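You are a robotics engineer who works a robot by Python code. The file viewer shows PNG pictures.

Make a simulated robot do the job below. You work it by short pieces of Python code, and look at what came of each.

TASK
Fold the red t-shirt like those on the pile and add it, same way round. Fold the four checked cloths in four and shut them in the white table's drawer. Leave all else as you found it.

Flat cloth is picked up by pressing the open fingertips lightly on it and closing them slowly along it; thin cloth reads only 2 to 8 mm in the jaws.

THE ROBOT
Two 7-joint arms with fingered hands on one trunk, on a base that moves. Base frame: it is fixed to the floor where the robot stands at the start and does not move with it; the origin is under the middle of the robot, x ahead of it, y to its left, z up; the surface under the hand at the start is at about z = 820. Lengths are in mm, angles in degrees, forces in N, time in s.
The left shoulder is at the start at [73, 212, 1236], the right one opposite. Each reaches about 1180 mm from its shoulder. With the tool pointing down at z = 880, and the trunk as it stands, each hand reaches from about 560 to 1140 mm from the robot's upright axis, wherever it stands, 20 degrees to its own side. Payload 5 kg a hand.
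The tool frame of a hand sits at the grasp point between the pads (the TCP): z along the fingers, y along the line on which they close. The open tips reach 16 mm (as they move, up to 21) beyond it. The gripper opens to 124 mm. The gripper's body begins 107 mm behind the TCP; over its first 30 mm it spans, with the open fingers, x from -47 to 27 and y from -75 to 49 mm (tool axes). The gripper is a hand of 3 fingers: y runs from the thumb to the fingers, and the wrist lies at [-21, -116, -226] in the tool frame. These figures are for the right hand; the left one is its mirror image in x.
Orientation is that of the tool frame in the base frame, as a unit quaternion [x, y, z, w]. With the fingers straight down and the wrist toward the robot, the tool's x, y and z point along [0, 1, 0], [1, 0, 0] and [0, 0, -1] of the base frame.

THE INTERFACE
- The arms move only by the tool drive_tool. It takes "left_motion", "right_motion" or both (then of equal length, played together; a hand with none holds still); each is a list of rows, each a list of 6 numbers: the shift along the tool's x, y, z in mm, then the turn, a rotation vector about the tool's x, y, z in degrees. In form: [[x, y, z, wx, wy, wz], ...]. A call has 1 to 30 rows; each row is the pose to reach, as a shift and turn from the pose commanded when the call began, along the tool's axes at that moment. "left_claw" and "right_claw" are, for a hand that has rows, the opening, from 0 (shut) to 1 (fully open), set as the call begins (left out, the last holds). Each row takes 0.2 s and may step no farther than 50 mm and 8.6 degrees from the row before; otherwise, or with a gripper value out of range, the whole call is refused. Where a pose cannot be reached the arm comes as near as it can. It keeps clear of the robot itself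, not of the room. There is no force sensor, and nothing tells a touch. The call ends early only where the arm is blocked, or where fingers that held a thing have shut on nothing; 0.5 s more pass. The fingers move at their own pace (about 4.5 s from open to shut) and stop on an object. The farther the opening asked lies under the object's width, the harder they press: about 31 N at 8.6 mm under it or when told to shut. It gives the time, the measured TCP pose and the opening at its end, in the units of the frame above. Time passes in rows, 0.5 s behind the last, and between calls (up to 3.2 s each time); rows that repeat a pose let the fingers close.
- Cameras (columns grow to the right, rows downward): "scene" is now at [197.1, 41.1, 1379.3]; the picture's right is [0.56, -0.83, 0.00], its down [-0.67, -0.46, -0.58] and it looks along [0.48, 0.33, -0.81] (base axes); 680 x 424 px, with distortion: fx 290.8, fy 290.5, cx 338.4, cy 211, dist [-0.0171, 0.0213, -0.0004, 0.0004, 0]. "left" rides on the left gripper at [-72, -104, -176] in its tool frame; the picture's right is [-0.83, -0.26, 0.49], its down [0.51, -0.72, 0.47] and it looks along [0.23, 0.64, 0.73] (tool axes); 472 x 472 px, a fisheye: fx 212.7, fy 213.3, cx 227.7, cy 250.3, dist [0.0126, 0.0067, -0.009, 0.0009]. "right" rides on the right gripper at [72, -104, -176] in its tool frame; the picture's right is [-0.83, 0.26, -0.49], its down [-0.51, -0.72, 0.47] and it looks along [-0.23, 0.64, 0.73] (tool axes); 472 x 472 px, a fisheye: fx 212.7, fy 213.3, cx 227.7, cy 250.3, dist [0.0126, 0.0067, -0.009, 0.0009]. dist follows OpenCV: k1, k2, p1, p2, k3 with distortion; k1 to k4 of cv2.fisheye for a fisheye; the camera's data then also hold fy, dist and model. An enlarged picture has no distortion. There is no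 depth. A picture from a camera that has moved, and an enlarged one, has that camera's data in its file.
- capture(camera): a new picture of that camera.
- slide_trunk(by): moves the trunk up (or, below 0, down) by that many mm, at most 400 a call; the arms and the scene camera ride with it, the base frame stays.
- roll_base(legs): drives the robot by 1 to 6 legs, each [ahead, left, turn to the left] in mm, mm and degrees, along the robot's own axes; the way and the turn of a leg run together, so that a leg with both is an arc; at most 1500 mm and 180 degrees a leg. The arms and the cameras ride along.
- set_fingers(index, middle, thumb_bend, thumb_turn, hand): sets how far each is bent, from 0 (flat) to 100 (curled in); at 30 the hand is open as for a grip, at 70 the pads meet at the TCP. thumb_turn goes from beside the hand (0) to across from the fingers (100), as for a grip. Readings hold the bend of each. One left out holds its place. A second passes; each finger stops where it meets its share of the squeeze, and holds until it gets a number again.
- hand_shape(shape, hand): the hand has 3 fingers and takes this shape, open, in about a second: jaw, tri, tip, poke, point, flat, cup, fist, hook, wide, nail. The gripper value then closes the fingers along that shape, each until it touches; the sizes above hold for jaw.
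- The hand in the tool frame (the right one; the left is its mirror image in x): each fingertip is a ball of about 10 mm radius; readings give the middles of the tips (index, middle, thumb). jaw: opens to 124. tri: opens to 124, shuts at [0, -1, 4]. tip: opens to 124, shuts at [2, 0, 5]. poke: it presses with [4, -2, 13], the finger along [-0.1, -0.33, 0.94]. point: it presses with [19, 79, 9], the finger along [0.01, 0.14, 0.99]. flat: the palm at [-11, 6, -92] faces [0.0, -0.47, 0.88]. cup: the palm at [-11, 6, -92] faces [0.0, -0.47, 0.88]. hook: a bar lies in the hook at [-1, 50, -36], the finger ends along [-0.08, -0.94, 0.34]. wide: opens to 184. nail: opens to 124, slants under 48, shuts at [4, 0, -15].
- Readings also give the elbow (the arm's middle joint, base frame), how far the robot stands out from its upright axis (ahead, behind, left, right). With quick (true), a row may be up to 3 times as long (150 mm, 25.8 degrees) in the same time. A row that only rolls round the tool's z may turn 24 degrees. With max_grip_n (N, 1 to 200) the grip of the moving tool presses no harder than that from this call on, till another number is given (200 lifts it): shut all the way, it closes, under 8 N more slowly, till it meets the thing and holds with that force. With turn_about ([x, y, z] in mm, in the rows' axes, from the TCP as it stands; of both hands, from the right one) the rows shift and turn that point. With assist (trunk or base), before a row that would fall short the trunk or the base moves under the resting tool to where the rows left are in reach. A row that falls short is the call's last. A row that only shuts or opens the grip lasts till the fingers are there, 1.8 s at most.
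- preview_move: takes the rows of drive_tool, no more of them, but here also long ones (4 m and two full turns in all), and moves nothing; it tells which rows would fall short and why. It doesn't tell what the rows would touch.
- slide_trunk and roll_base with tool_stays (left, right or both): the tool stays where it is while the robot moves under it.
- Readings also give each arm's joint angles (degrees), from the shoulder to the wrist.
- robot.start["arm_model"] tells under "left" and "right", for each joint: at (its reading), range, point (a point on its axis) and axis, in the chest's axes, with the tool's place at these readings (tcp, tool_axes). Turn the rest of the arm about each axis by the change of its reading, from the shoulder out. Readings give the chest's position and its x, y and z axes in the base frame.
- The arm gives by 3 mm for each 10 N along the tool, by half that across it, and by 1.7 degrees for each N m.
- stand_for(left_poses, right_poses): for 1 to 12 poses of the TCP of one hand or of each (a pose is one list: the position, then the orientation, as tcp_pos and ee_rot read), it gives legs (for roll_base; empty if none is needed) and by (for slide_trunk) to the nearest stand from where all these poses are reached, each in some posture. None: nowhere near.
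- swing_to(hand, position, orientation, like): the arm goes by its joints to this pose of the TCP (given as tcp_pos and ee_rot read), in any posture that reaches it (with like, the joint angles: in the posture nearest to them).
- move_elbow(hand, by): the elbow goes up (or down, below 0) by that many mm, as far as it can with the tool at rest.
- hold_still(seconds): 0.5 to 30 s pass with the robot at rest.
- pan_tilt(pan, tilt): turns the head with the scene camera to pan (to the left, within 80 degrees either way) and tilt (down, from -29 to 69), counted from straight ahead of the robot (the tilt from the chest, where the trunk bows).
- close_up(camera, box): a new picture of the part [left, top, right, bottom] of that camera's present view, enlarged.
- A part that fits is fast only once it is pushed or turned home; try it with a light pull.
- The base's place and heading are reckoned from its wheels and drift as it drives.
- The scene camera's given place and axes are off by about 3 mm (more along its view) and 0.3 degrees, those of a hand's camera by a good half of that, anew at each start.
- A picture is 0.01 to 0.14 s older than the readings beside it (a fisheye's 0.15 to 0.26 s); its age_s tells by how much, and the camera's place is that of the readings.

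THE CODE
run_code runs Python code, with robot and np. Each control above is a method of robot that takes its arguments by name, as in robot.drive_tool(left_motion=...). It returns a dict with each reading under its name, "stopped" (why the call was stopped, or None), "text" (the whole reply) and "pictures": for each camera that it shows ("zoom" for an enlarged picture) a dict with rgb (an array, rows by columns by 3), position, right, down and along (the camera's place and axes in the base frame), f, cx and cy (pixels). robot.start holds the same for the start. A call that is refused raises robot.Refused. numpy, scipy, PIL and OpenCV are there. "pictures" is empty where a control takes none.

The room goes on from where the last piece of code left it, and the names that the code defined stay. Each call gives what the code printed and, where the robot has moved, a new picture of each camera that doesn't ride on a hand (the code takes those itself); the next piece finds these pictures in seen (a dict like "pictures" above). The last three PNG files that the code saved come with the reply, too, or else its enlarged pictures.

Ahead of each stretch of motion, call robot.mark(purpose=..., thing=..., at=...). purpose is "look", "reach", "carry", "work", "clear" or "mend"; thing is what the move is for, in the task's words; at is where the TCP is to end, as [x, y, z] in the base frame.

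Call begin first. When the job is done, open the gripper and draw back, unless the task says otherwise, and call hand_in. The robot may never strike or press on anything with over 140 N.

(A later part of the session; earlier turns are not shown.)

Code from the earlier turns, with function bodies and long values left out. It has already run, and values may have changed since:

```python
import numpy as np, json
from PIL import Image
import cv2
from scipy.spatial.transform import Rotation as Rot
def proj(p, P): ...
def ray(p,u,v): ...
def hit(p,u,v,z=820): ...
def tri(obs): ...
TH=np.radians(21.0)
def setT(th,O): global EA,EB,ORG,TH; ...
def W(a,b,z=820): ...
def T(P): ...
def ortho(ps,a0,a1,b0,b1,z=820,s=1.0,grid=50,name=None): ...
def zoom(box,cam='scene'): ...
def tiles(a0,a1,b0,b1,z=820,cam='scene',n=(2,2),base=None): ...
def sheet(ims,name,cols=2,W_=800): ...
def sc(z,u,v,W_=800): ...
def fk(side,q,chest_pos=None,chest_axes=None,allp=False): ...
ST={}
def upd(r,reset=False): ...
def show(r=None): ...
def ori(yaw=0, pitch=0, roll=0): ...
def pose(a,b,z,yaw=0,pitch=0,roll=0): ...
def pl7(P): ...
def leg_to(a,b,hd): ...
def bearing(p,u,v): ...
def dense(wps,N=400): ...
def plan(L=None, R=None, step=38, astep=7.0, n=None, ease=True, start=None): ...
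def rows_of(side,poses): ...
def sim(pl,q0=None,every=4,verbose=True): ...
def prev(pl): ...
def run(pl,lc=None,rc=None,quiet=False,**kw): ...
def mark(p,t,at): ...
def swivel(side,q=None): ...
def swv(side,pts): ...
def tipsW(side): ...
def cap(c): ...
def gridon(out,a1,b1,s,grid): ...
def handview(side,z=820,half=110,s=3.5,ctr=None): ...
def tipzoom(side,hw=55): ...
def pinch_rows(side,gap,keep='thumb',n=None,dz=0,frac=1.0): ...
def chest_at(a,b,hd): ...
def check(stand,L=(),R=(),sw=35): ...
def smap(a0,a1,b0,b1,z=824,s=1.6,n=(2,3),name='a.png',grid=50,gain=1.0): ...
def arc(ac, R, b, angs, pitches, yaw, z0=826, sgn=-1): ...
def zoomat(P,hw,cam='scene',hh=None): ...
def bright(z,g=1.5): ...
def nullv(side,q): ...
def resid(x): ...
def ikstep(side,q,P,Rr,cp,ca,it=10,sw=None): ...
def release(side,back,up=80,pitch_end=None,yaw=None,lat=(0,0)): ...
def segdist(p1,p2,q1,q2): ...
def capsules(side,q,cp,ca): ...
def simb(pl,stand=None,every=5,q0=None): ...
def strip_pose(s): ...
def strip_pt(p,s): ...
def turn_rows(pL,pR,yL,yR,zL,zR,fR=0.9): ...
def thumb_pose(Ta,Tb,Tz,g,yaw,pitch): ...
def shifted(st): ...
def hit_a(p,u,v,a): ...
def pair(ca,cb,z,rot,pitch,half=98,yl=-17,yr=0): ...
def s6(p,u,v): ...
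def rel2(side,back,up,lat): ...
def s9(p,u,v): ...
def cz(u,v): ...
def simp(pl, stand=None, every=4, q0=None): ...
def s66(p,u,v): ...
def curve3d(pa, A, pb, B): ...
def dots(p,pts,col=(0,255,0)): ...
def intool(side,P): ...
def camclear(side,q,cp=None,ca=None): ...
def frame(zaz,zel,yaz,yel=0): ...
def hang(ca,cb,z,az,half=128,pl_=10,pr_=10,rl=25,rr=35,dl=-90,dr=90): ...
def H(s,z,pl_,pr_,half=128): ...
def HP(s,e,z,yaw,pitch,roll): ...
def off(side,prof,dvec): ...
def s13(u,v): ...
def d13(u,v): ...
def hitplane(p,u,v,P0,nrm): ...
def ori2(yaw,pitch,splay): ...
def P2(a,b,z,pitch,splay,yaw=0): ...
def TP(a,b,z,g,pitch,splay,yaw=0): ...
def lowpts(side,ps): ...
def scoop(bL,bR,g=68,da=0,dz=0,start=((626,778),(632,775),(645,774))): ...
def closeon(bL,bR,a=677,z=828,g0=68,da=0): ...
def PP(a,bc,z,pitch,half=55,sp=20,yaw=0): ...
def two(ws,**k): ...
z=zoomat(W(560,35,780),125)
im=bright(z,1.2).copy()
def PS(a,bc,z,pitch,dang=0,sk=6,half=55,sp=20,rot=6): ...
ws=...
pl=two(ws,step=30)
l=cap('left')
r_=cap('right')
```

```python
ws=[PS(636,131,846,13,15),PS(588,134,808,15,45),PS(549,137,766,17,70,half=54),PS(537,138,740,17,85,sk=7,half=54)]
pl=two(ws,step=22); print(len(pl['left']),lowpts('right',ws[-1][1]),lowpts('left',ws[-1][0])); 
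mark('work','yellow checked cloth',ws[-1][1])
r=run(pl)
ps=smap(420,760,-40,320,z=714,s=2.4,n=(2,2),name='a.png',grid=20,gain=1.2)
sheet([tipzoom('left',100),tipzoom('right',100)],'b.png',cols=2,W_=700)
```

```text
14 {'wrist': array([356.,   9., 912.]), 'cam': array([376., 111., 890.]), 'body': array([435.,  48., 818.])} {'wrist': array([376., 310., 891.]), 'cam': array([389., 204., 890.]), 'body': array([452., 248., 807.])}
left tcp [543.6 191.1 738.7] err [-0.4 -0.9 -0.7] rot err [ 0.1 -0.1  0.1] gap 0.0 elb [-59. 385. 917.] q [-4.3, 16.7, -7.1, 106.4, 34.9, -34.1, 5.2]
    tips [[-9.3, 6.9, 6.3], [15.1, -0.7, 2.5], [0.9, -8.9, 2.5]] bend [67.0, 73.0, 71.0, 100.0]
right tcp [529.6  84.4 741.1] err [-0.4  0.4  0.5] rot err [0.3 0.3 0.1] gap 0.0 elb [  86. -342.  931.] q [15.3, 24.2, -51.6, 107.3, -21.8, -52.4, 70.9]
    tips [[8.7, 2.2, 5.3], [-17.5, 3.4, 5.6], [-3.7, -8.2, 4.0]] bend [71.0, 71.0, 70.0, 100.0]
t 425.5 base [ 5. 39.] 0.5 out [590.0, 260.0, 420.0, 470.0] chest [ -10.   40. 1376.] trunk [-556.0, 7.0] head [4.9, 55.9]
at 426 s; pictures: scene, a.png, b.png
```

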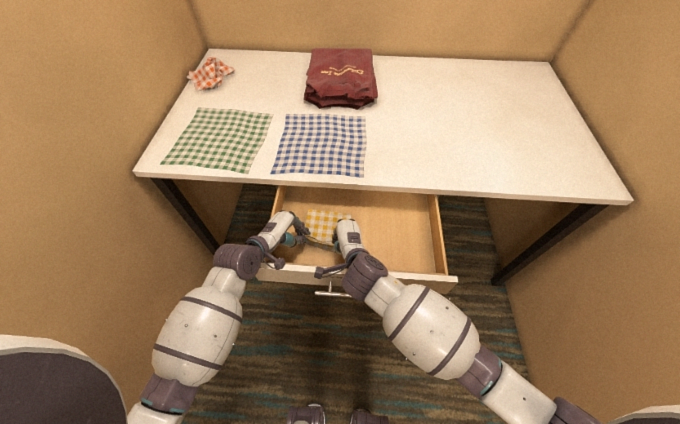

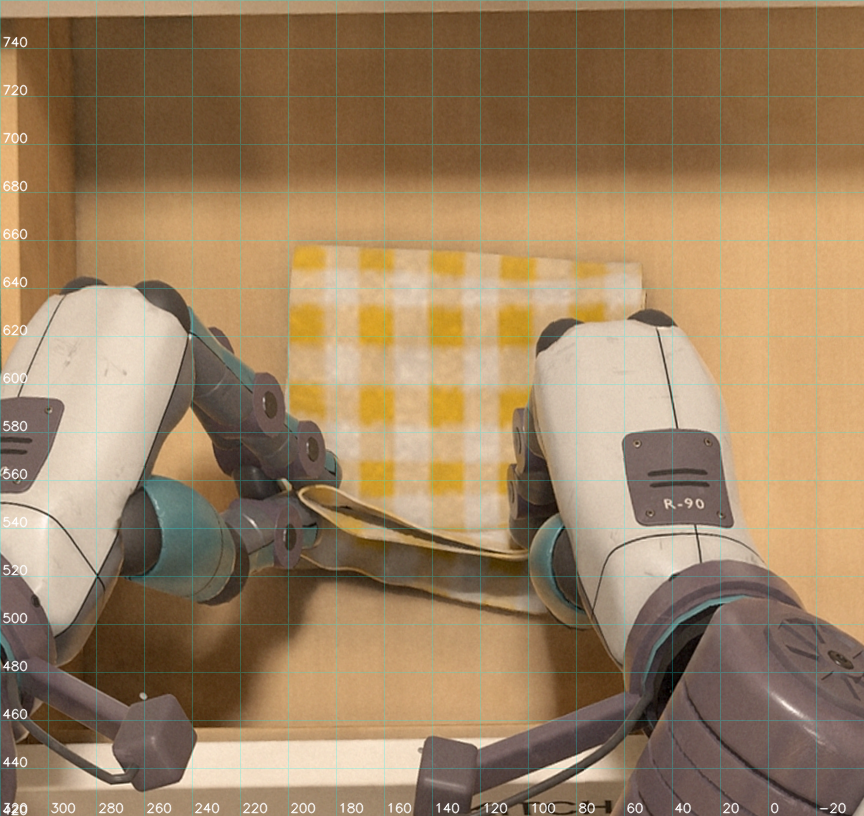

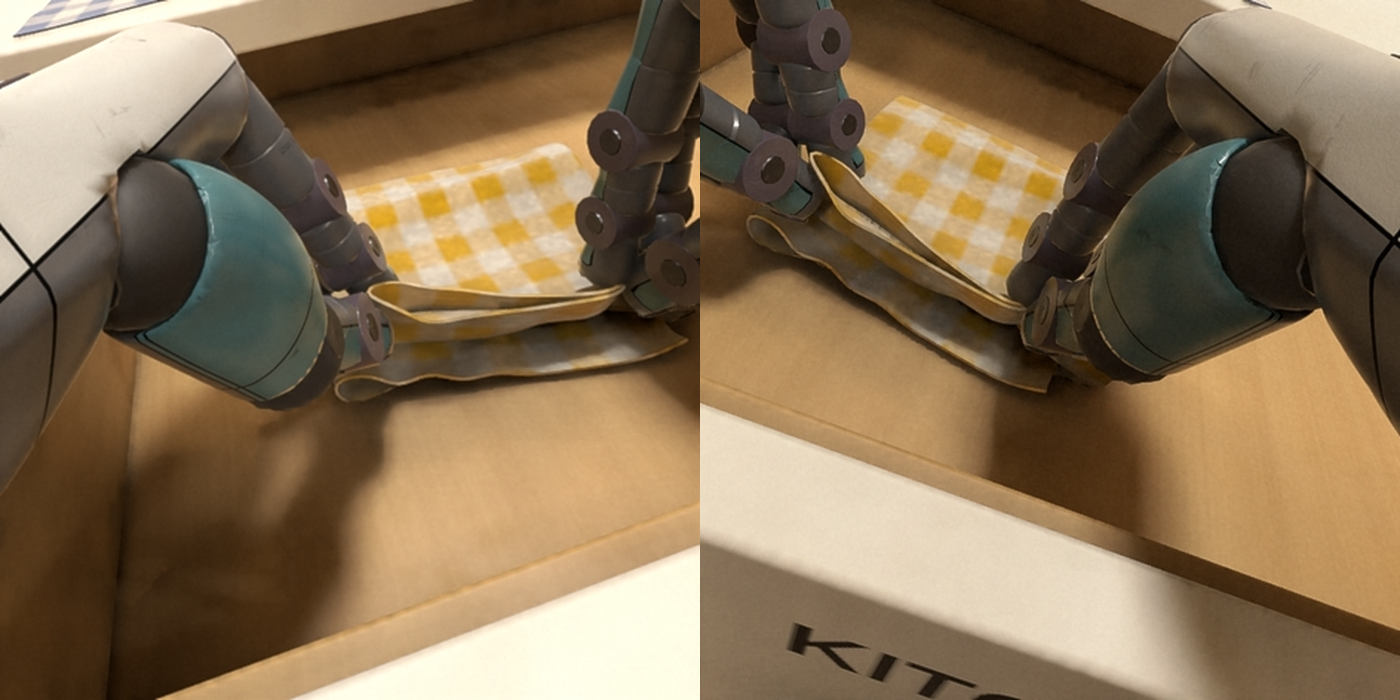

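```python
ps=smap(680,1060,-20,720,z=822,s=2.0,n=(2,3),name='a.png',grid=50)
S4=(175,20,6)
for yl,yr in ((-80,65),(-70,58),(-85,72)):
    L=[pose(745,170,838,yl,2),pose(745,170,1000,yl,2),pose(680,40,850,yl,-10)]; R=[pose(995,175,838,yr,2),pose(995,175,1000,yr,2),pose(930,45,850,yr,25)]
    shf=shifted(S4); pl=plan(L=[pose(700,200,930,-30,10)]+L,R=[pose(800,100,930,20,10)]+R,start=shf)
    q0=None; print(yl,yr)
    cp,ca=chest_at(*S4); st=shf
    for l_,r2 in zip(L,R):
        p_=plan(L=[l_],R=[r2],start=st); q0=simp(p_,S4,q0=q0); st={'left':l_,'right':r2}; print('   cam',{k:camclear(k,q0[k],cp,ca) for k in q0})
```

```text
-80 65
left plain: elbow end [ 358.  510. 1035.] b range 370.0 522.0 z min 919.0 q [ 39.  35. -42.  96.  75. -70. -51.] e 0.0
right plain: elbow end [ 633. -223. 1165.] b range -362.0 -223.0 z min 933.0 q [ 72.  13. -78.  52.  85. -42. -31.] e 0.0
   cam {'left': (83, 67), 'right': (105, 15)}
left plain: elbow end [ 397.  533. 1084.] b range 513.0 533.0 z min 1039.0 q [ 47.  38. -39. 107.  80. -81. -39.] e 0.0
right plain: elbow end [ 656. -266. 1241.] b range -266.0 -228.0 z min 1170.0 q [ 81.  19. -78.  66.  84. -51. -18.] e 0.0
   cam {'left': (80, 70), 'right': (105, 15)}
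left plain: elbow end [ 402.  448. 1019.] b range 448.0 530.0 z min 1019.0 q [ 43.  27. -55. 106.  56. -79. -27.] e 0.0
right plain: elbow end [ 526. -414. 1100.] b range -414.0 -278.0 z min 1100.0 q [ 54.  36. -64.  78. 103. -28. -54.] e 0.0
   cam {'left': (92, 53), 'right': (106, 5)}
-70 58
left plain: elbow end [ 337.  509. 1023.] b range 370.0 514.0 z min 919.0 q [ 35.  35. -40. 100.  68. -67. -41.] e 0.0
right plain: elbow end [ 627. -231. 1154.] b range -357.0 -231.0 z min 933.0 q [ 70.  14. -76.  56.  74. -42. -17.] e 0.0
   cam {'left': (91, 55), 'right': (106, 2)}
left plain: elbow end [ 381.  531. 1069.] b range 511.0 531.0 z min 1026.0 q [ 44.  37. -36. 110.  73. -79. -29.] e 0.0
right plain: elbow end [ 651. -270. 1226.] b range -270.0 -236.0 z min 1159.0 q [ 79.  19. -74.  69.  74. -52.  -7.] e 0.0
   cam {'left': (90, 57), 'right': (106, 3)}
left plain: elbow end [ 385.  442. 1005.] b range 442.0 527.0 z min 1005.0 q [ 40.  26. -52. 108.  50. -79. -18.] e 0.0
right plain: elbow end [ 525. -427. 1111.] b range -427.0 -282.0 z min 1111.0 q [ 55.  38. -68.  82.  89. -20. -35.] e 0.0
   cam {'left': (98, 41), 'right': (106, 0)}
-85 72
left plain: elbow end [ 368.  509. 1040.] b range 371.0 525.0 z min 919.0 q [ 40.  35. -44.  95.  78. -72. -56.] e 0.0
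right plain: elbow end [ 638. -210. 1174.] b range -367.0 -210.0 z min 934.0 q [ 73.  12. -80.  48.  95. -45. -44.] e 0.0
   cam {'left': (78, 72), 'right': (103, 28)}
left plain: elbow end [ 405.  532. 1089.] b range 511.0 532.0 z min 1044.0 q [ 49.  37. -40. 105.  83. -82. -44.] e 0.0
right plain: elbow end [ 661. -258. 1254.] b range -258.0 -215.0 z min 1180.0 q [ 83.  18. -81.  62.  93. -52. -30.] e 0.0
   cam {'left': (75, 76), 'right': (103, 28)}
left plain: elbow end [ 409.  449. 1025.] b range 449.0 529.0 z min 1025.0 q [ 44.  27. -56. 105.  59. -79. -32.] e 0.0
right plain: elbow end [ 536. -402. 1103.] b range -402.0 -270.0 z min 1103.0 q [ 55.  35. -63.  74. 112. -35. -66.] e 0.0
   cam {'left': (88, 59), 'right': (104, 21)}
at 426 s; pictures: a.png
```

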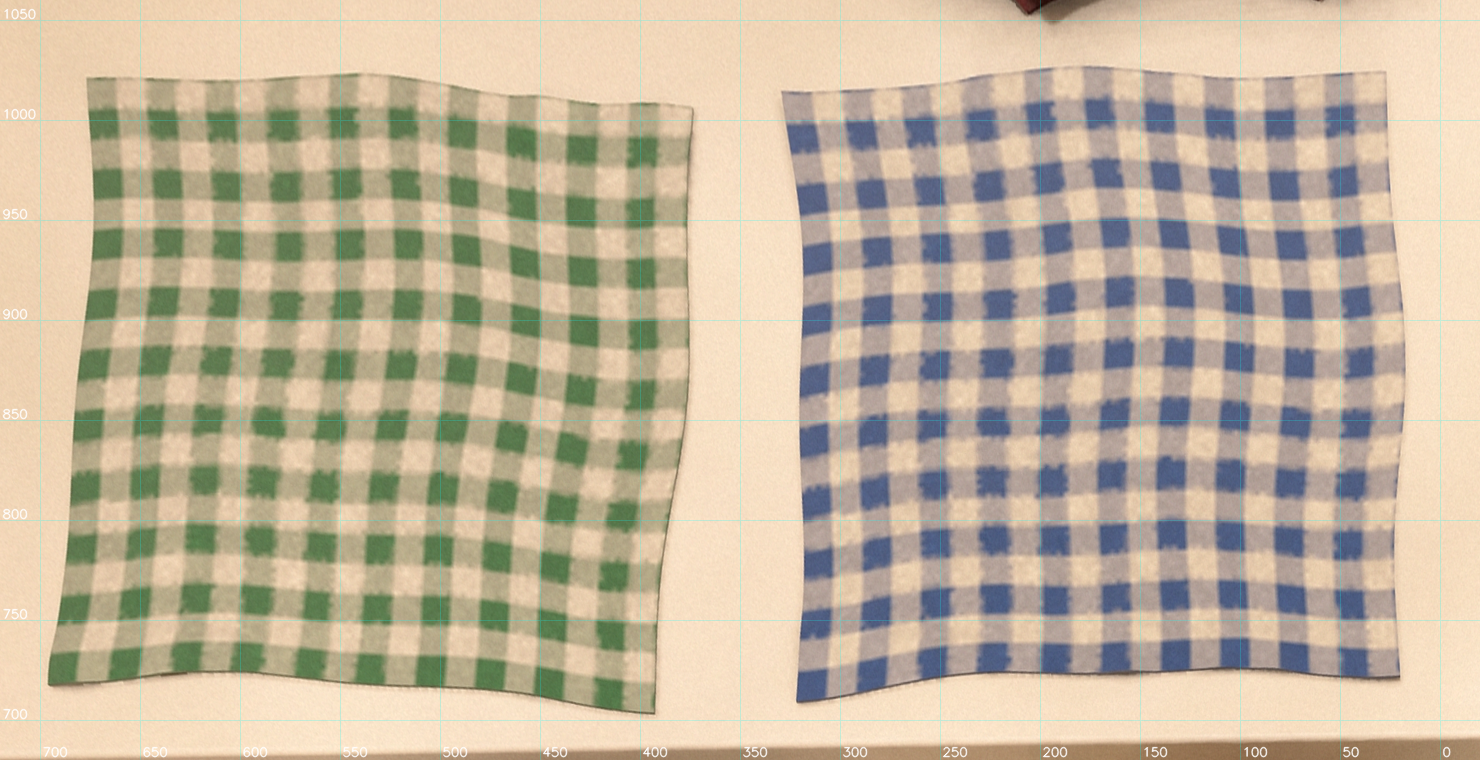

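```python
S4=(180,10,0)
def unshift(st,ps):
    x,y,h=ST['robot x, y, heading']; dR=Rot.from_euler('z',np.radians(h)-TH-np.radians(st[2]))
    return (np.array([x,y,0])+dR.apply(ps[0]-W(st[0],st[1],0)),dR*ps[1])
preL=pose(748,170,872,-78,2); preR=pose(994,178,872,80,1)
uL,uR=unshift(S4,preL),unshift(S4,preR)
rel={k:off(k,[(1,1),(2,2),(3,4),(4,8),(5,16),(5,30)],(-1,0)) for k in('left','right')}
st={k:v[-1] for k,v in rel.items()}
pl2=plan(L=[P2(548,198,830,14,-22,-8),P2(560,215,885,8,-10,-42),uL],R=[P2(545,84,835,15,12,6),P2(680,110,905,8,6,45),uR],start=st,step=42,astep=7.8)
pl={k:rel[k]+pl2[k] for k in rel}; print(len(pl['left']))
q=simp(pl); print({k:camclear(k,q[k]) for k in q}); simb(pl,every=4); r=prev(pl)
```

```text
26
left plain: elbow end [ 179.  536. 1025.] b range 383.0 544.0 z min 917.0 q [ 30.  38. -29. 103.  72. -75. -47.] e 0.0
right plain: elbow end [ 446. -135. 1174.] b range -395.0 -135.0 z min 930.0 q [ 72.  -0. -67.  38.  88. -58. -56.] e 0.0
{'left': (81, 69), 'right': (92, 53)}
0  l tcp[543 192 740] elb[  0 528 980] q[  3  37 -28 107  11 -24  50] e0 r tcp[529  84 742] elb[  56 -317  918] q[ 11  21 -46 107 -22 -50  64] e0 d 33
4  l tcp[539 192 755] elb[ -2 534 985] q[  2  38 -28 109  11 -26  51] e0 r tcp[525  84 757] elb[  57 -322  920] q[ 11  21 -46 110 -21 -52  64] e0 d 33
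8  l tcp[544 195 802] elb[  26  569 1013] q[  7  44 -30 114  17 -31  50] e0 r tcp[532  84 805] elb[  84 -335  928] q[ 15  23 -47 115 -14 -58  59] e0 d 35
12  l tcp[552 203 853] elb[  91  622 1078] q[ 19  53 -39 116  36 -35  36] e0 r tcp[573  87 863] elb[ 166 -359  959] q[ 26  26 -47 115   7 -60  43] e0 d 43
16  l tcp[560 215 885] elb[ 147  629 1110] q[ 31  55 -43 112  67 -45  -4] e0 r tcp[686 112 905] elb[ 311 -334 1035] q[ 47  23 -50  95  47 -58   3] e0 d 84
20  l tcp[567 211 882] elb[ 179  604 1094] q[ 36  50 -42 107  77 -57 -31] e0 r tcp[768 165 896] elb[ 386 -226 1078] q[ 58  10 -49  68  62 -63 -32] e0 d 107
24  l tcp[571 205 874] elb[ 199  586 1085] q[ 38  47 -43 104  79 -63 -42] e0 r tcp[810 206 877] elb[ 416 -123 1121] q[ 64  -3 -42  44  62 -67 -55] e0 d 129
25  l tcp[571 203 872] elb[ 202  582 1083] q[ 38  46 -43 103  79 -64 -44] e0 r tcp[817 214 872] elb[ 421 -100 1134] q[ 65  -6 -40  38  61 -67 -59] e0 d 130
arms apart 33 max ik err 0.0 b range -433 707
preview: every row is in reach
at 426 s; pictures: scene
```

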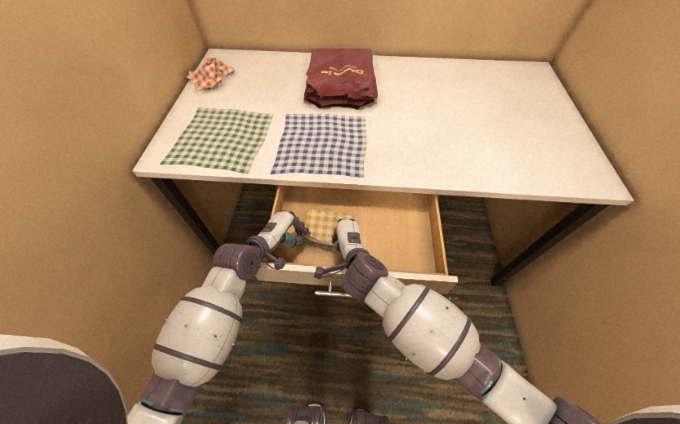

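```python
preL=pose(748,170,872,-73,2); preR=pose(994,178,872,76,1)
uL,uR=unshift(S4,preL),unshift(S4,preR)
pl2=plan(L=[P2(548,198,830,14,-22,-8),P2(560,215,885,8,-10,-40),uL],R=[P2(545,84,835,15,12,6),P2(680,110,905,8,6,43),uR],start=st,step=42,astep=7.8)
pl={k:rel[k]+pl2[k] for k in rel}
mark('clear','yellow checked cloth',uR)
r=run(pl,lc=0.385,rc=0.385)
ps=smap(420,760,-40,320,z=714,s=2.4,n=(2,2),name='a.png',grid=20,gain=1.2)
sheet([zoomat(W(590,135,714),70,'left')],'b.png',cols=1,W_=800)
```

```text
left tcp [571.5 202.9 871.7] err [ 0.4 -0.6 -0.3] rot err [-0.1  0.  -0.2] gap 48.3 elb [ 169.  533. 1019.] q [28.3, 37.9, -27.4, 105.0, 68.9, -73.2, -41.9]
    tips [[-8.2, 33.4, 5.5], [14.7, 34.1, 4.7], [0.5, -35.0, 2.9]] bend [55.0, 55.0, 54.0, 100.0]
right tcp [817.1 214.  871.8] err [ 0.   0.4 -0.2] rot err [-0.3  0.1  0. ] gap 47.1 elb [ 442. -144. 1163.] q [70.8, 0.8, -65.0, 41.2, 82.8, -56.3, -50.3]
    tips [[8.2, 34.1, 5.5], [-15.8, 32.5, 5.1], [0.4, -34.4, 4.7]] bend [54.0, 55.0, 55.0, 100.0]
t 431.1 base [ 4. 39.] 0.5 out [880.0, 260.0, 590.0, 290.0] chest [ -10.   40. 1376.] trunk [-556.0, 7.0] head [4.9, 55.9]
at 431 s; pictures: scene, a.png, b.png
```

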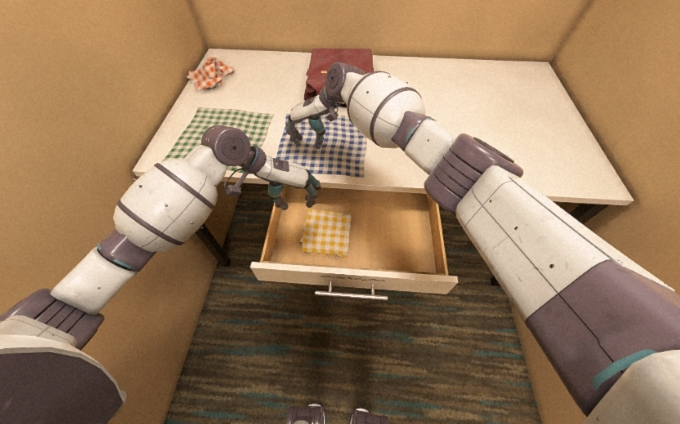

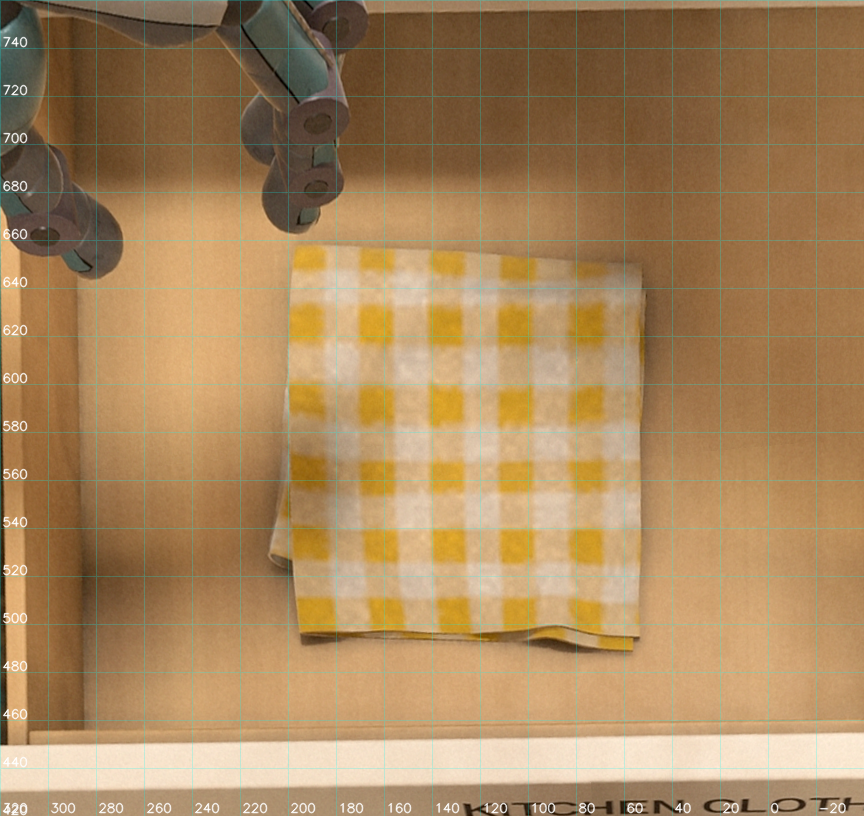

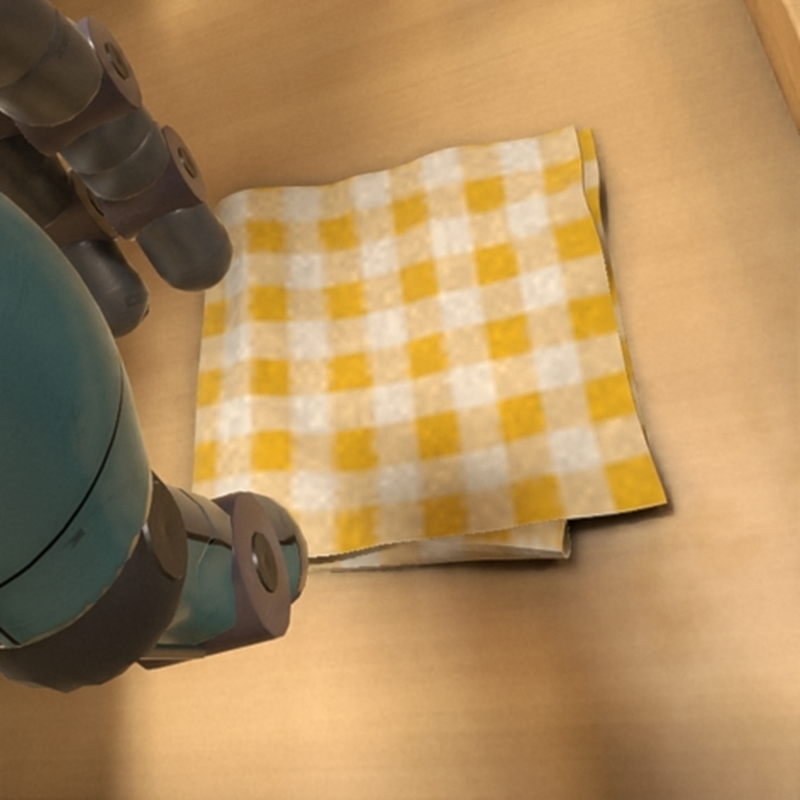

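```python
mark('reach','blue checked cloth',preR)
r=upd(robot.roll_base(legs=[leg_to(*S4)]),True); show(r)
iL,_=handview('left',z=822,half=100,s=4); iR,_=handview('right',z=822,half=100,s=4)
sheet([iL,iR],'a.png',cols=2,W_=800)
```

```text
left tcp [747.2 171.7 872.6] err [0. 0. 0.] rot err [0. 0. 0.] gap 48.3 elb [ 348.  504. 1019.] q [28.5, 37.9, -27.5, 104.9, 69.3, -73.4, -42.3]
    tips [[-8.2, 33.4, 5.5], [14.7, 34.1, 4.7], [0.5, -35.0, 2.9]] bend [55.0, 55.0, 54.0, 100.0]
right tcp [993.  181.5 872.9] err [0. 0. 0.] rot err [0. 0. 0.] gap 47.1 elb [ 617. -176. 1163.] q [70.8, 1.0, -65.0, 41.5, 82.8, -56.3, -50.1]
    tips [[8.2, 34.1, 5.5], [-15.8, 32.5, 5.1], [0.4, -34.4, 4.7]] bend [54.0, 55.0, 55.0, 100.0]
t 433.2 base [177.   9.] -0.1 out [870.0, 260.0, 590.0, 290.0] chest [ 165.   11. 1376.] trunk [-556.0, 7.0] head [4.9, 55.9]
at 433 s; pictures: scene, a.png
```

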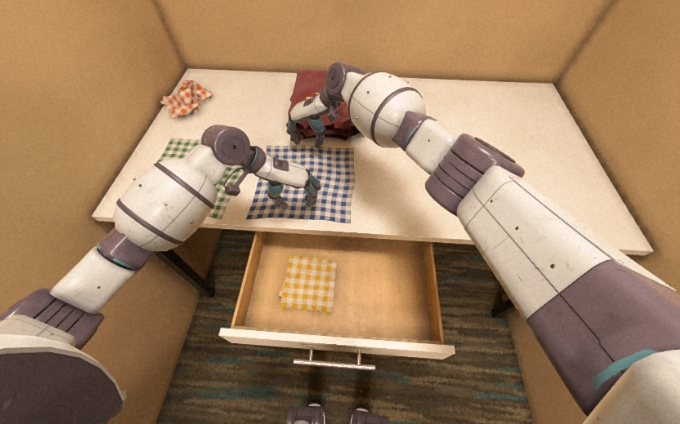

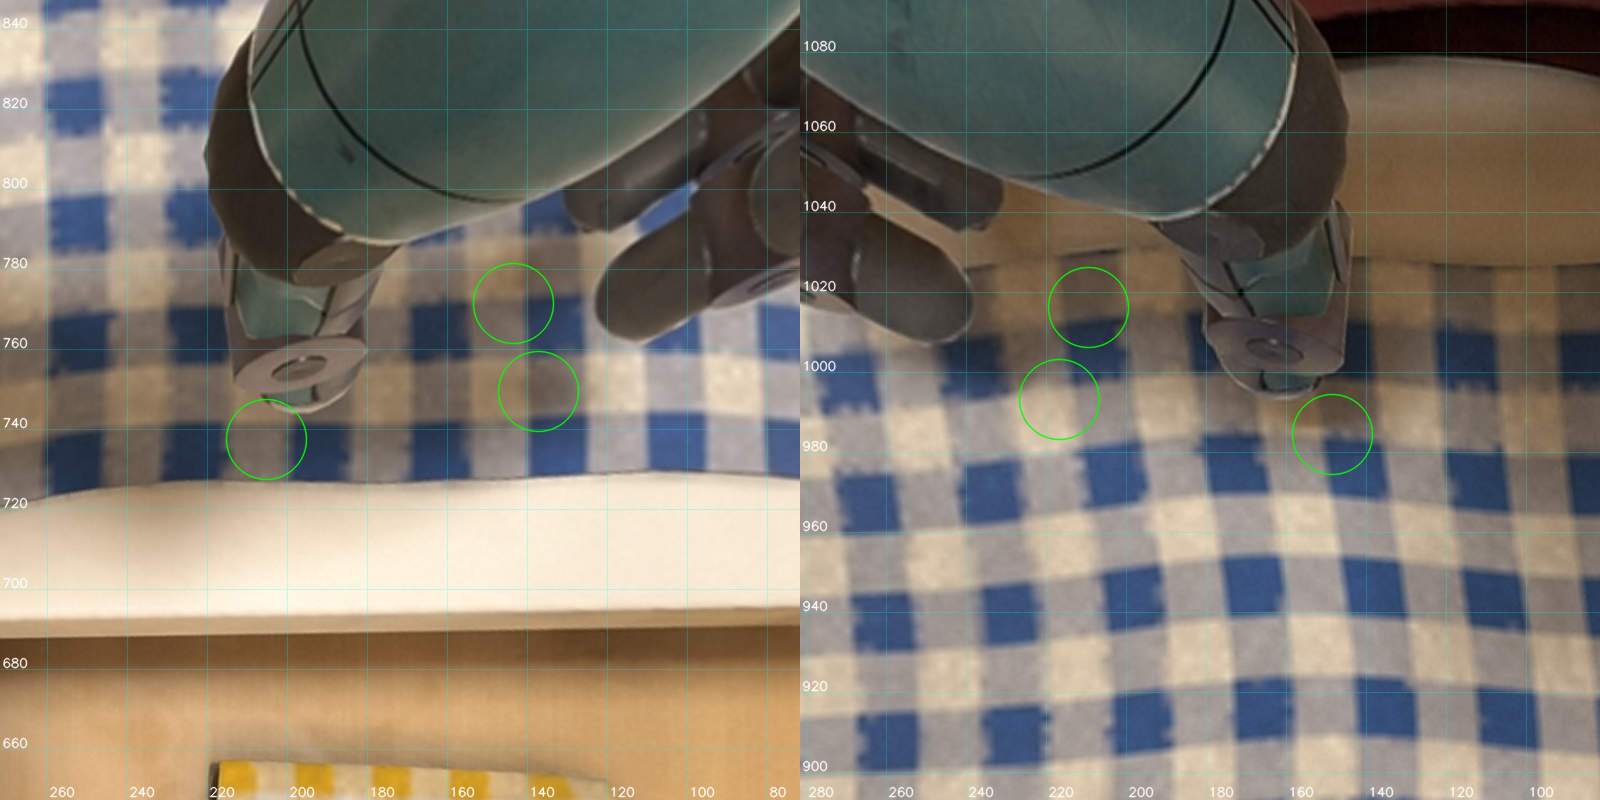

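```python
gL=pose(749,168.5,835.5,-73,2); gR=pose(993,181.5,836.5,76,0.5)
r=run(plan(L=[gL],R=[gR],n=4))
mark('work','blue checked cloth',gR)
r=run({'left':[gL]*2,'right':[gR]*2},lc=0,rc=0)
a1,a2=tipzoom('left',90),tipzoom('right',90)
uL=pose(749,168.5,890,-73,2); uR=pose(993,181.5,890,76,0.5)
r=run(plan(L=[uL],R=[uR],n=4))
sheet([a1,a2,tipzoom('left',110),tipzoom('right',110)],'a.png',cols=2,W_=700)
```

```text
left tcp [748.6 168.5 838. ] err [-0.4  0.   2.5] rot err [ 0.2  0.1 -0.1] gap 48.6 elb [ 342.  495. 1011.] q [27.4, 36.7, -28.7, 101.8, 68.1, -71.0, -44.8]
    tips [[-8.2, 33.4, 5.5], [14.7, 34.1, 4.7], [1.1, -35.0, 3.3]] bend [55.0, 55.0, 54.0, 100.0]
right tcp [992.8 181.7 838.8] err [-0.2  0.2  2.3] rot err [-0.2 -0.  -0.2] gap 47.1 elb [ 610. -154. 1156.] q [69.6, -1.7, -64.2, 35.4, 82.9, -55.0, -54.7]
    tips [[8.2, 34.1, 5.5], [-15.8, 32.5, 5.1], [0.4, -34.4, 4.7]] bend [54.0, 55.0, 55.0, 100.0]
t 434.5 base [177.   9.] -0.1 out [870.0, 260.0, 580.0, 290.0] chest [ 164.   10. 1376.] trunk [-556.0, 7.0] head [4.9, 55.9]
left tcp [748.8 168.7 836.7] err [-0.2  0.2  1.2] rot err [-0.1  0.  -0.1] gap 0.0 elb [ 342.  495. 1010.] q [27.3, 36.8, -28.6, 101.9, 68.2, -70.9, -45.0]
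    tips [[-8.6, 4.4, 5.0], [15.8, -0.7, 2.9], [0.6, -4.7, 3.1]] bend [70.0, 72.0, 70.0, 100.0]
right tcp [993.7 181.  839. ] err [ 0.7 -0.5  2.5] rot err [ 0.  -0.  -0.2] gap 0.0 elb [ 611. -154. 1157.] q [69.8, -1.7, -64.3, 35.5, 82.7, -55.1, -54.3]
    tips [[7.9, 4.5, 4.6], [-15.9, -0.5, 4.2], [-0.1, -12.5, 4.7]] bend [70.0, 72.0, 70.0, 100.0]
t 437.9 base [177.   9.] -0.1 out [870.0, 260.0, 580.0, 290.0] chest [ 165.   11. 1376.] trunk [-556.0, 7.0] head [4.9, 55.9]
left tcp [749.5 168.4 890.8] err [ 0.5 -0.1  0.8] rot err [-0.1  0.  -0.1] gap 0.0 elb [ 355.  506. 1024.] q [29.8, 38.2, -27.6, 106.1, 69.7, -74.5, -40.6]
    tips [[-9.0, 5.9, 4.8], [16.5, 4.1, 4.1], [0.2, -7.0, 4.4]] bend [70.0, 71.0, 70.0, 100.0]
right tcp [994.  181.2 889.7] err [ 1.  -0.3 -0.3] rot err [-0.1 -0.1 -0.2] gap 0.0 elb [ 618. -181. 1167.] q [71.3, 1.5, -64.1, 43.6, 80.7, -58.0, -47.8]
    tips [[7.9, 4.5, 4.6], [-15.9, -0.5, 4.2], [-0.1, -12.5, 4.7]] bend [70.0, 72.0, 70.0, 100.0]
t 439.3 base [177.   9.] -0.1 out [880.0, 260.0, 590.0, 290.0] chest [ 166.   11. 1376.] trunk [-556.0, 7.0] head [4.9, 55.9]
at 439 s; pictures: scene, a.png
```

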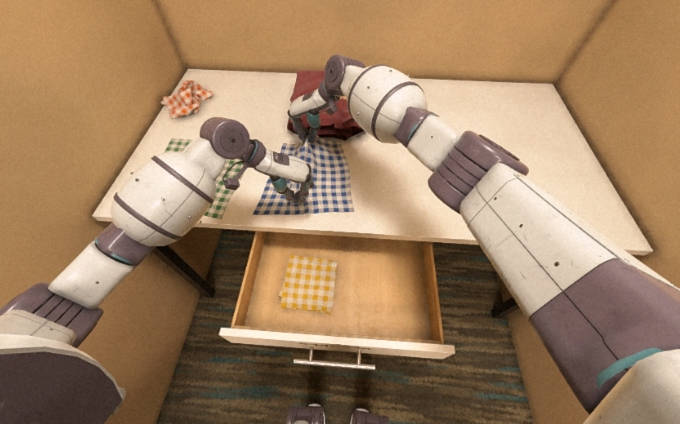

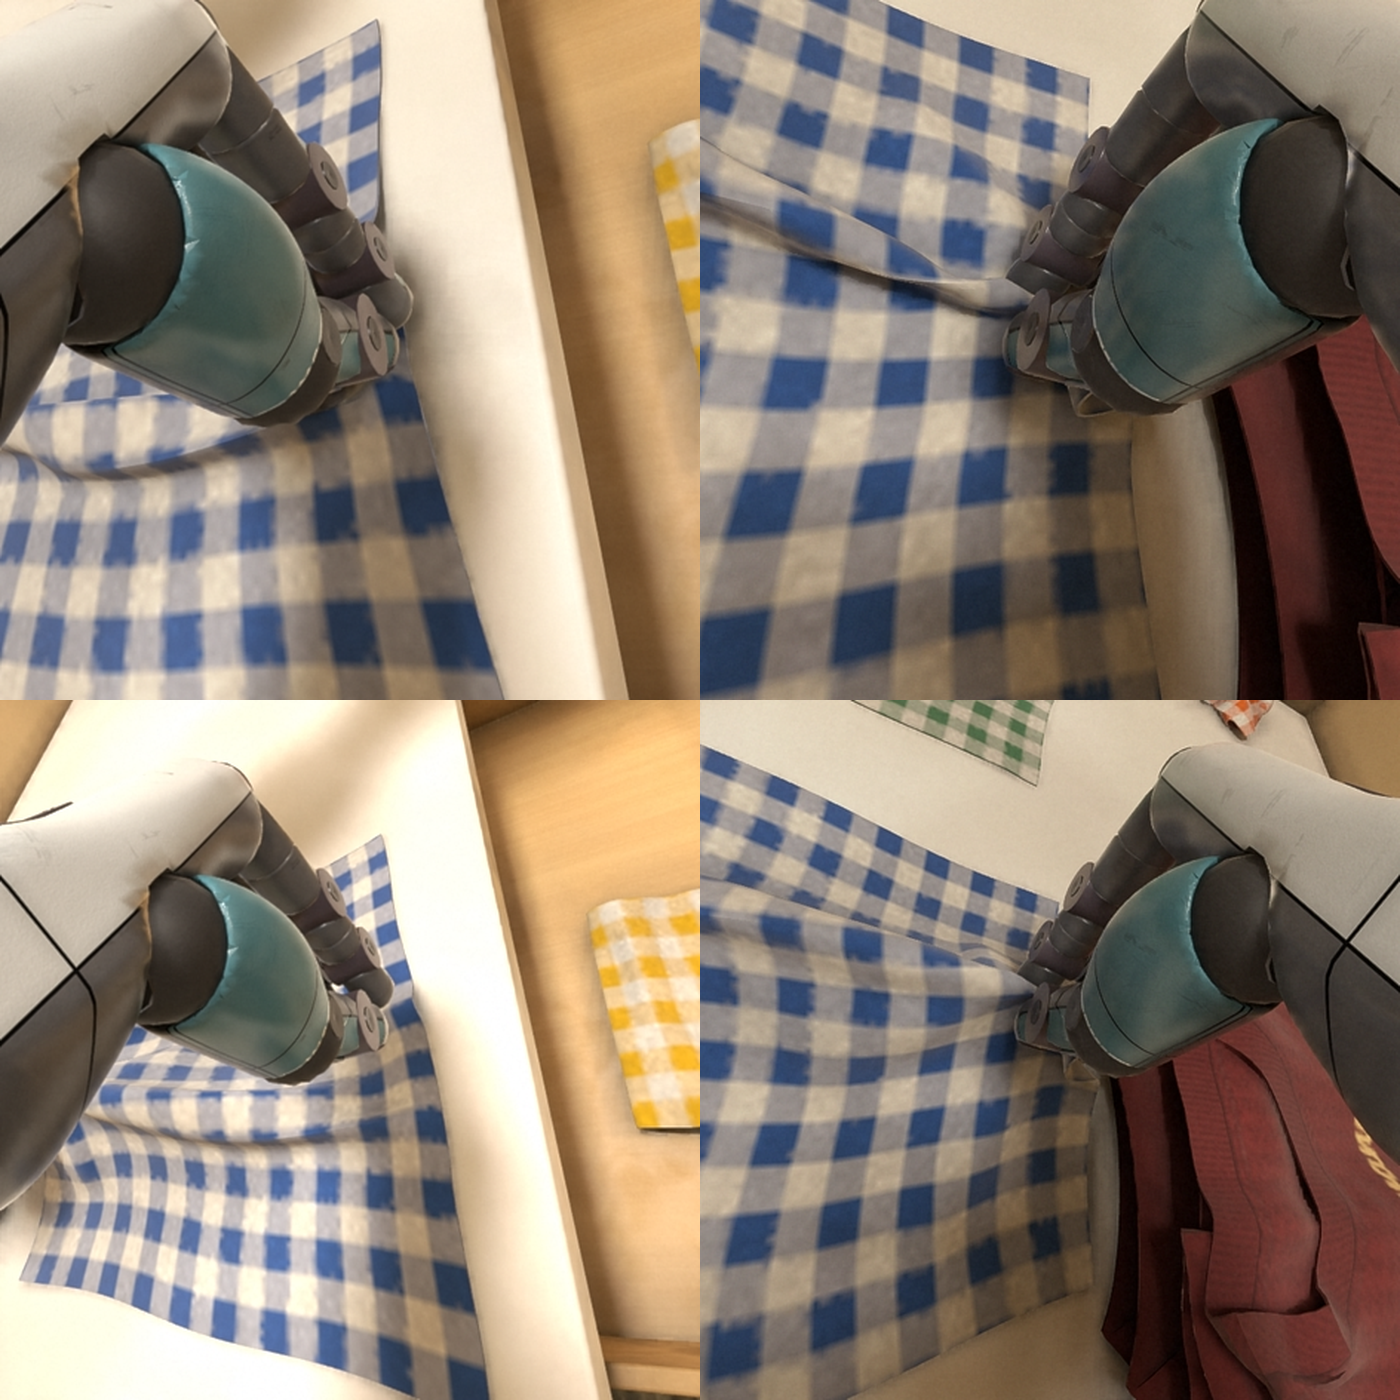

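```python
iL,_=handview('left',z=822,half=170,s=2.6,ctr=np.array([830,170,0]))
ps=smap(670,1050,-10,350,z=822,s=2.4,n=(2,2),name='b.png',grid=20)
Image.fromarray(iL).save('a.png')
```

```text
at 440 s; pictures: b.png, a.png
```

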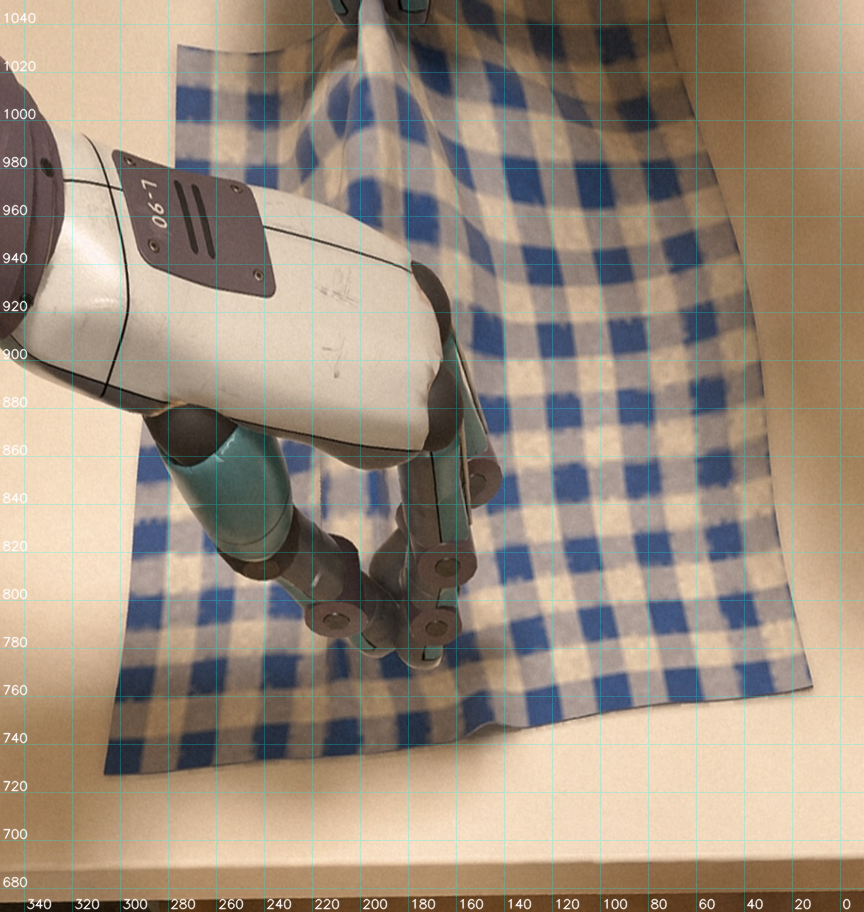

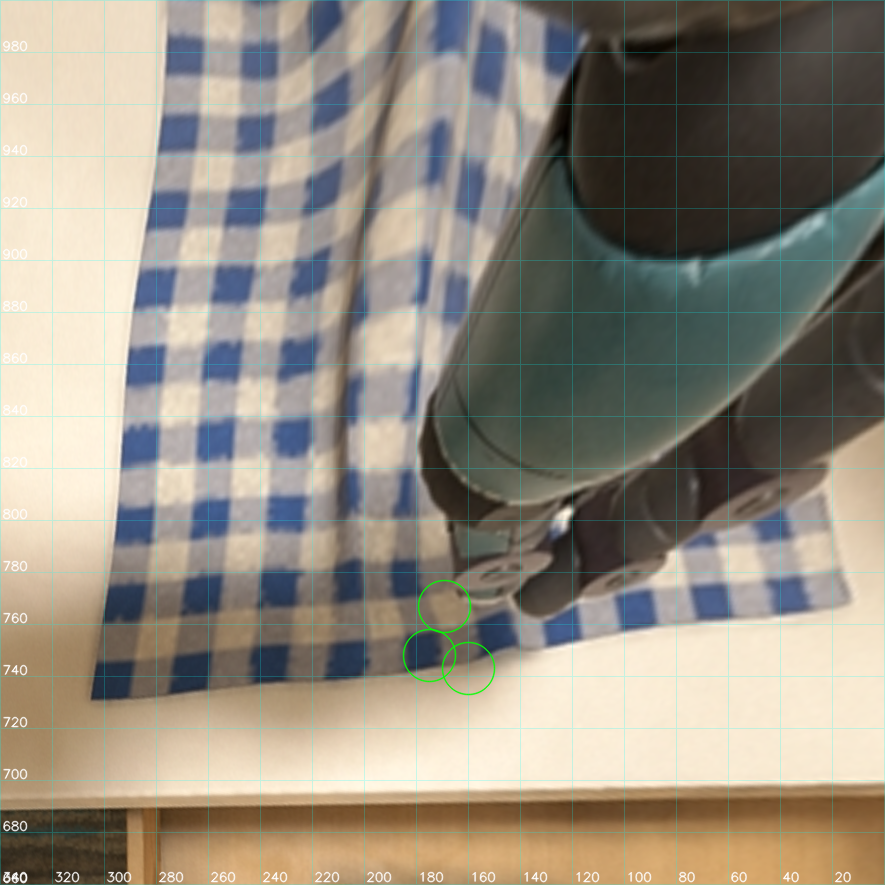

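```python
gL=pose(778,159,835,-78,2)
mark('mend','blue checked cloth',gL)
pl=plan(L=[pose(772,160,872,-77,2),pose(778,159,855,-78,2),gL],n=11)
r=run(pl,lc=0.45)
iL,_=handview('left',z=822,half=100,s=4)
r=run({'left':[gL]*2},lc=0)
a1=tipzoom('left',90)
r=run(plan(L=[pose(778,160,888,-78,2)],n=4))
sheet([iL,a1,tipzoom('left',110)],'a.png',cols=3,W_=660)
```

```text
left tcp [778.5 159.2 837.9] err [0.5 0.2 2.9] rot err [ 0.3 -0.2  0. ] gap 54.3 elb [ 379.  477. 1016.] q [32.6, 34.4, -31.1, 95.8, 70.9, -73.7, -50.7]
    tips [[-7.5, 37.7, 5.5], [15.7, 37.9, 5.3], [1.0, -39.4, 4.0]] bend [52.0, 52.0, 52.0, 100.0]
right tcp [993.2 181.6 889.1] err [ 0.2  0.1 -0.9] rot err [-0.1 -0.  -0.2] gap 0.0 elb [ 619. -180. 1167.] q [71.2, 1.4, -64.1, 43.4, 80.8, -58.0, -48.0]
    tips [[7.9, 4.5, 4.6], [-15.9, -0.5, 4.2], [-0.1, -12.5, 4.7]] bend [70.0, 72.0, 70.0, 100.0]
t 442.4 base [177.   9.] -0.1 out [870.0, 260.0, 560.0, 290.0] chest [ 165.   10. 1376.] trunk [-556.0, 7.0] head [4.9, 55.9]
left tcp [778.4 159.6 837.7] err [0.4 0.6 2.7] rot err [ 0.  -0.1  0. ] gap 0.0 elb [ 378.  477. 1015.] q [32.5, 34.4, -31.0, 95.8, 71.1, -73.6, -50.9]
    tips [[-8.7, 1.1, 4.1], [15.0, 1.2, 5.1], [1.3, -10.4, 4.1]] bend [71.0, 71.0, 70.0, 100.0]
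right tcp [993.2 181.4 889.9] err [ 0.2 -0.1 -0.1] rot err [-0.1 -0.  -0.2] gap 0.0 elb [ 619. -180. 1167.] q [71.2, 1.4, -64.1, 43.5, 80.7, -58.0, -47.9]
    tips [[7.9, 4.5, 4.6], [-15.9, -0.5, 4.2], [-0.1, -12.5, 4.7]] bend [70.0, 72.0, 70.0, 100.0]
t 445.5 base [177.   9.] -0.1 out [880.0, 260.0, 560.0, 290.0] chest [ 165.   11. 1376.] trunk [-556.0, 7.0] head [4.9, 55.9]
left tcp [778.5 159.9 888.5] err [ 0.5 -0.1  0.5] rot err [-0.2 -0.1  0. ] gap 0.0 elb [ 388.  489. 1028.] q [34.6, 35.8, -29.9, 99.8, 72.5, -76.7, -47.0]
    tips [[-8.7, 1.1, 4.1], [15.0, 1.2, 5.1], [1.3, -10.4, 4.1]] bend [71.0, 71.0, 70.0, 100.0]
right tcp [993.7 181.4 889.9] err [ 0.7 -0.1 -0.1] rot err [-0.1 -0.  -0.2] gap 0.0 elb [ 619. -180. 1167.] q [71.3, 1.4, -64.1, 43.5, 80.7, -58.0, -47.9]
    tips [[7.9, 4.5, 4.6], [-15.9, -0.5, 4.2], [-0.1, -12.5, 4.7]] bend [70.0, 72.0, 70.0, 100.0]
t 446.8 base [177.   9.] -0.1 out [880.0, 260.0, 570.0, 290.0] chest [ 166.   11. 1376.] trunk [-556.0, 7.0] head [4.9, 55.9]
at 447 s; pictures: scene, a.png
```

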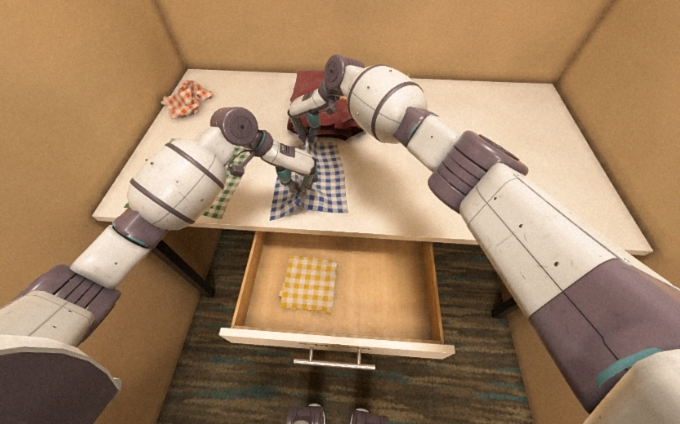

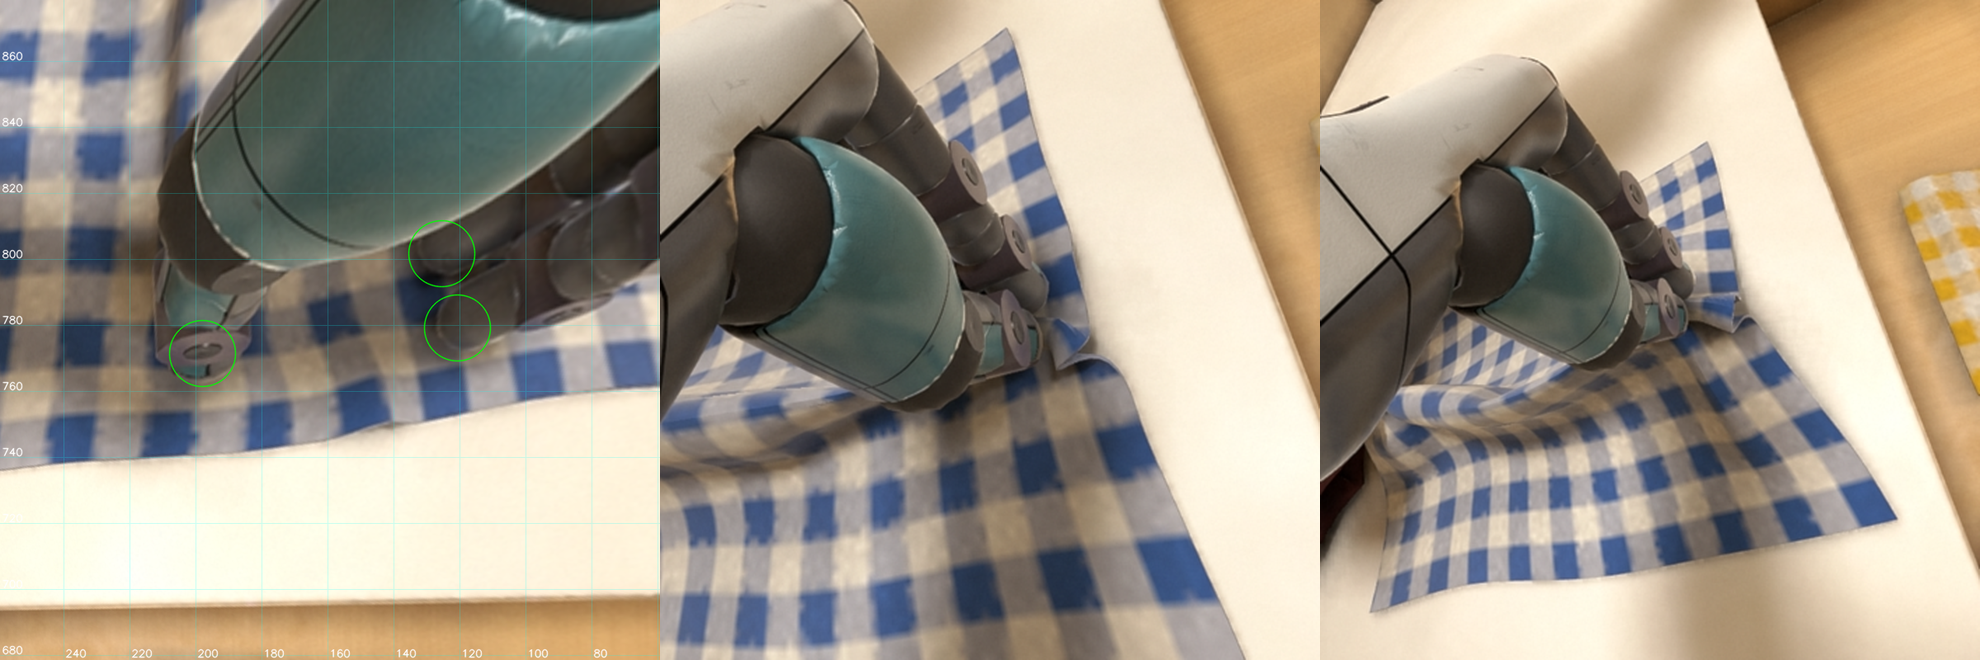

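```python
Lw=[pose(768,160,950,-78,2),pose(745,120,1004,-80,2),pose(718,30,1004,-82,0)]
Rw=[pose(994,172,950,76,1),pose(978,124,1004,77,2),pose(952,30,1004,78,4)]
pl=plan(L=Lw,R=Rw,step=32); q=simp(pl); print({k:camclear(k,q[k]) for k in q})
mark('work','blue checked cloth',Rw[-1])
r=run(pl)
z1=zoomat(W(830,30,910),110); l=zoomat(W(800,30,910),130,'left'); r_=zoomat(W(870,30,910),130,'right')
sheet([z1,l,r_],'a.png',cols=3,W_=660)
```

```text
left plain: elbow end [ 450.  437. 1035.] b range 437.0 502.0 z min 1031.0 q [ 43.  29. -37. 114.  67. -87. -27.] e 0.0
right plain: elbow end [ 591. -364. 1174.] b range -364.0 -185.0 z min 1170.0 q [ 70.  24. -59.  73.  86. -66. -41.] e 0.0
{'left': (87, 62), 'right': (91, 56)}
left tcp [ 718.6   29.8 1004.5] err [ 0.6 -0.2  0.5] rot err [-0.2 -0.1 -0.2] gap 0.0 elb [ 449.  435. 1033.] q [42.4, 28.8, -36.1, 114.0, 67.1, -86.8, -27.3]
    tips [[-8.7, 1.1, 4.1], [14.8, 2.5, 5.0], [1.3, -10.4, 4.1]] bend [71.0, 71.0, 70.0, 100.0]
right tcp [ 951.6   30.  1003.8] err [-0.4 -0.  -0.2] rot err [-0.1  0.   0.2] gap 0.0 elb [ 591. -366. 1176.] q [70.3, 23.9, -60.0, 73.5, 86.0, -65.6, -41.1]
    tips [[7.9, 4.5, 4.6], [-15.9, -0.5, 4.2], [-0.1, -12.5, 4.7]] bend [70.0, 72.0, 70.0, 100.0]
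t 449.9 base [177.   9.] -0.1 out [830.0, 260.0, 510.0, 480.0] chest [ 166.   11. 1376.] trunk [-556.0, 7.0] head [4.9, 55.9]
at 450 s; pictures: scene, a.png
```

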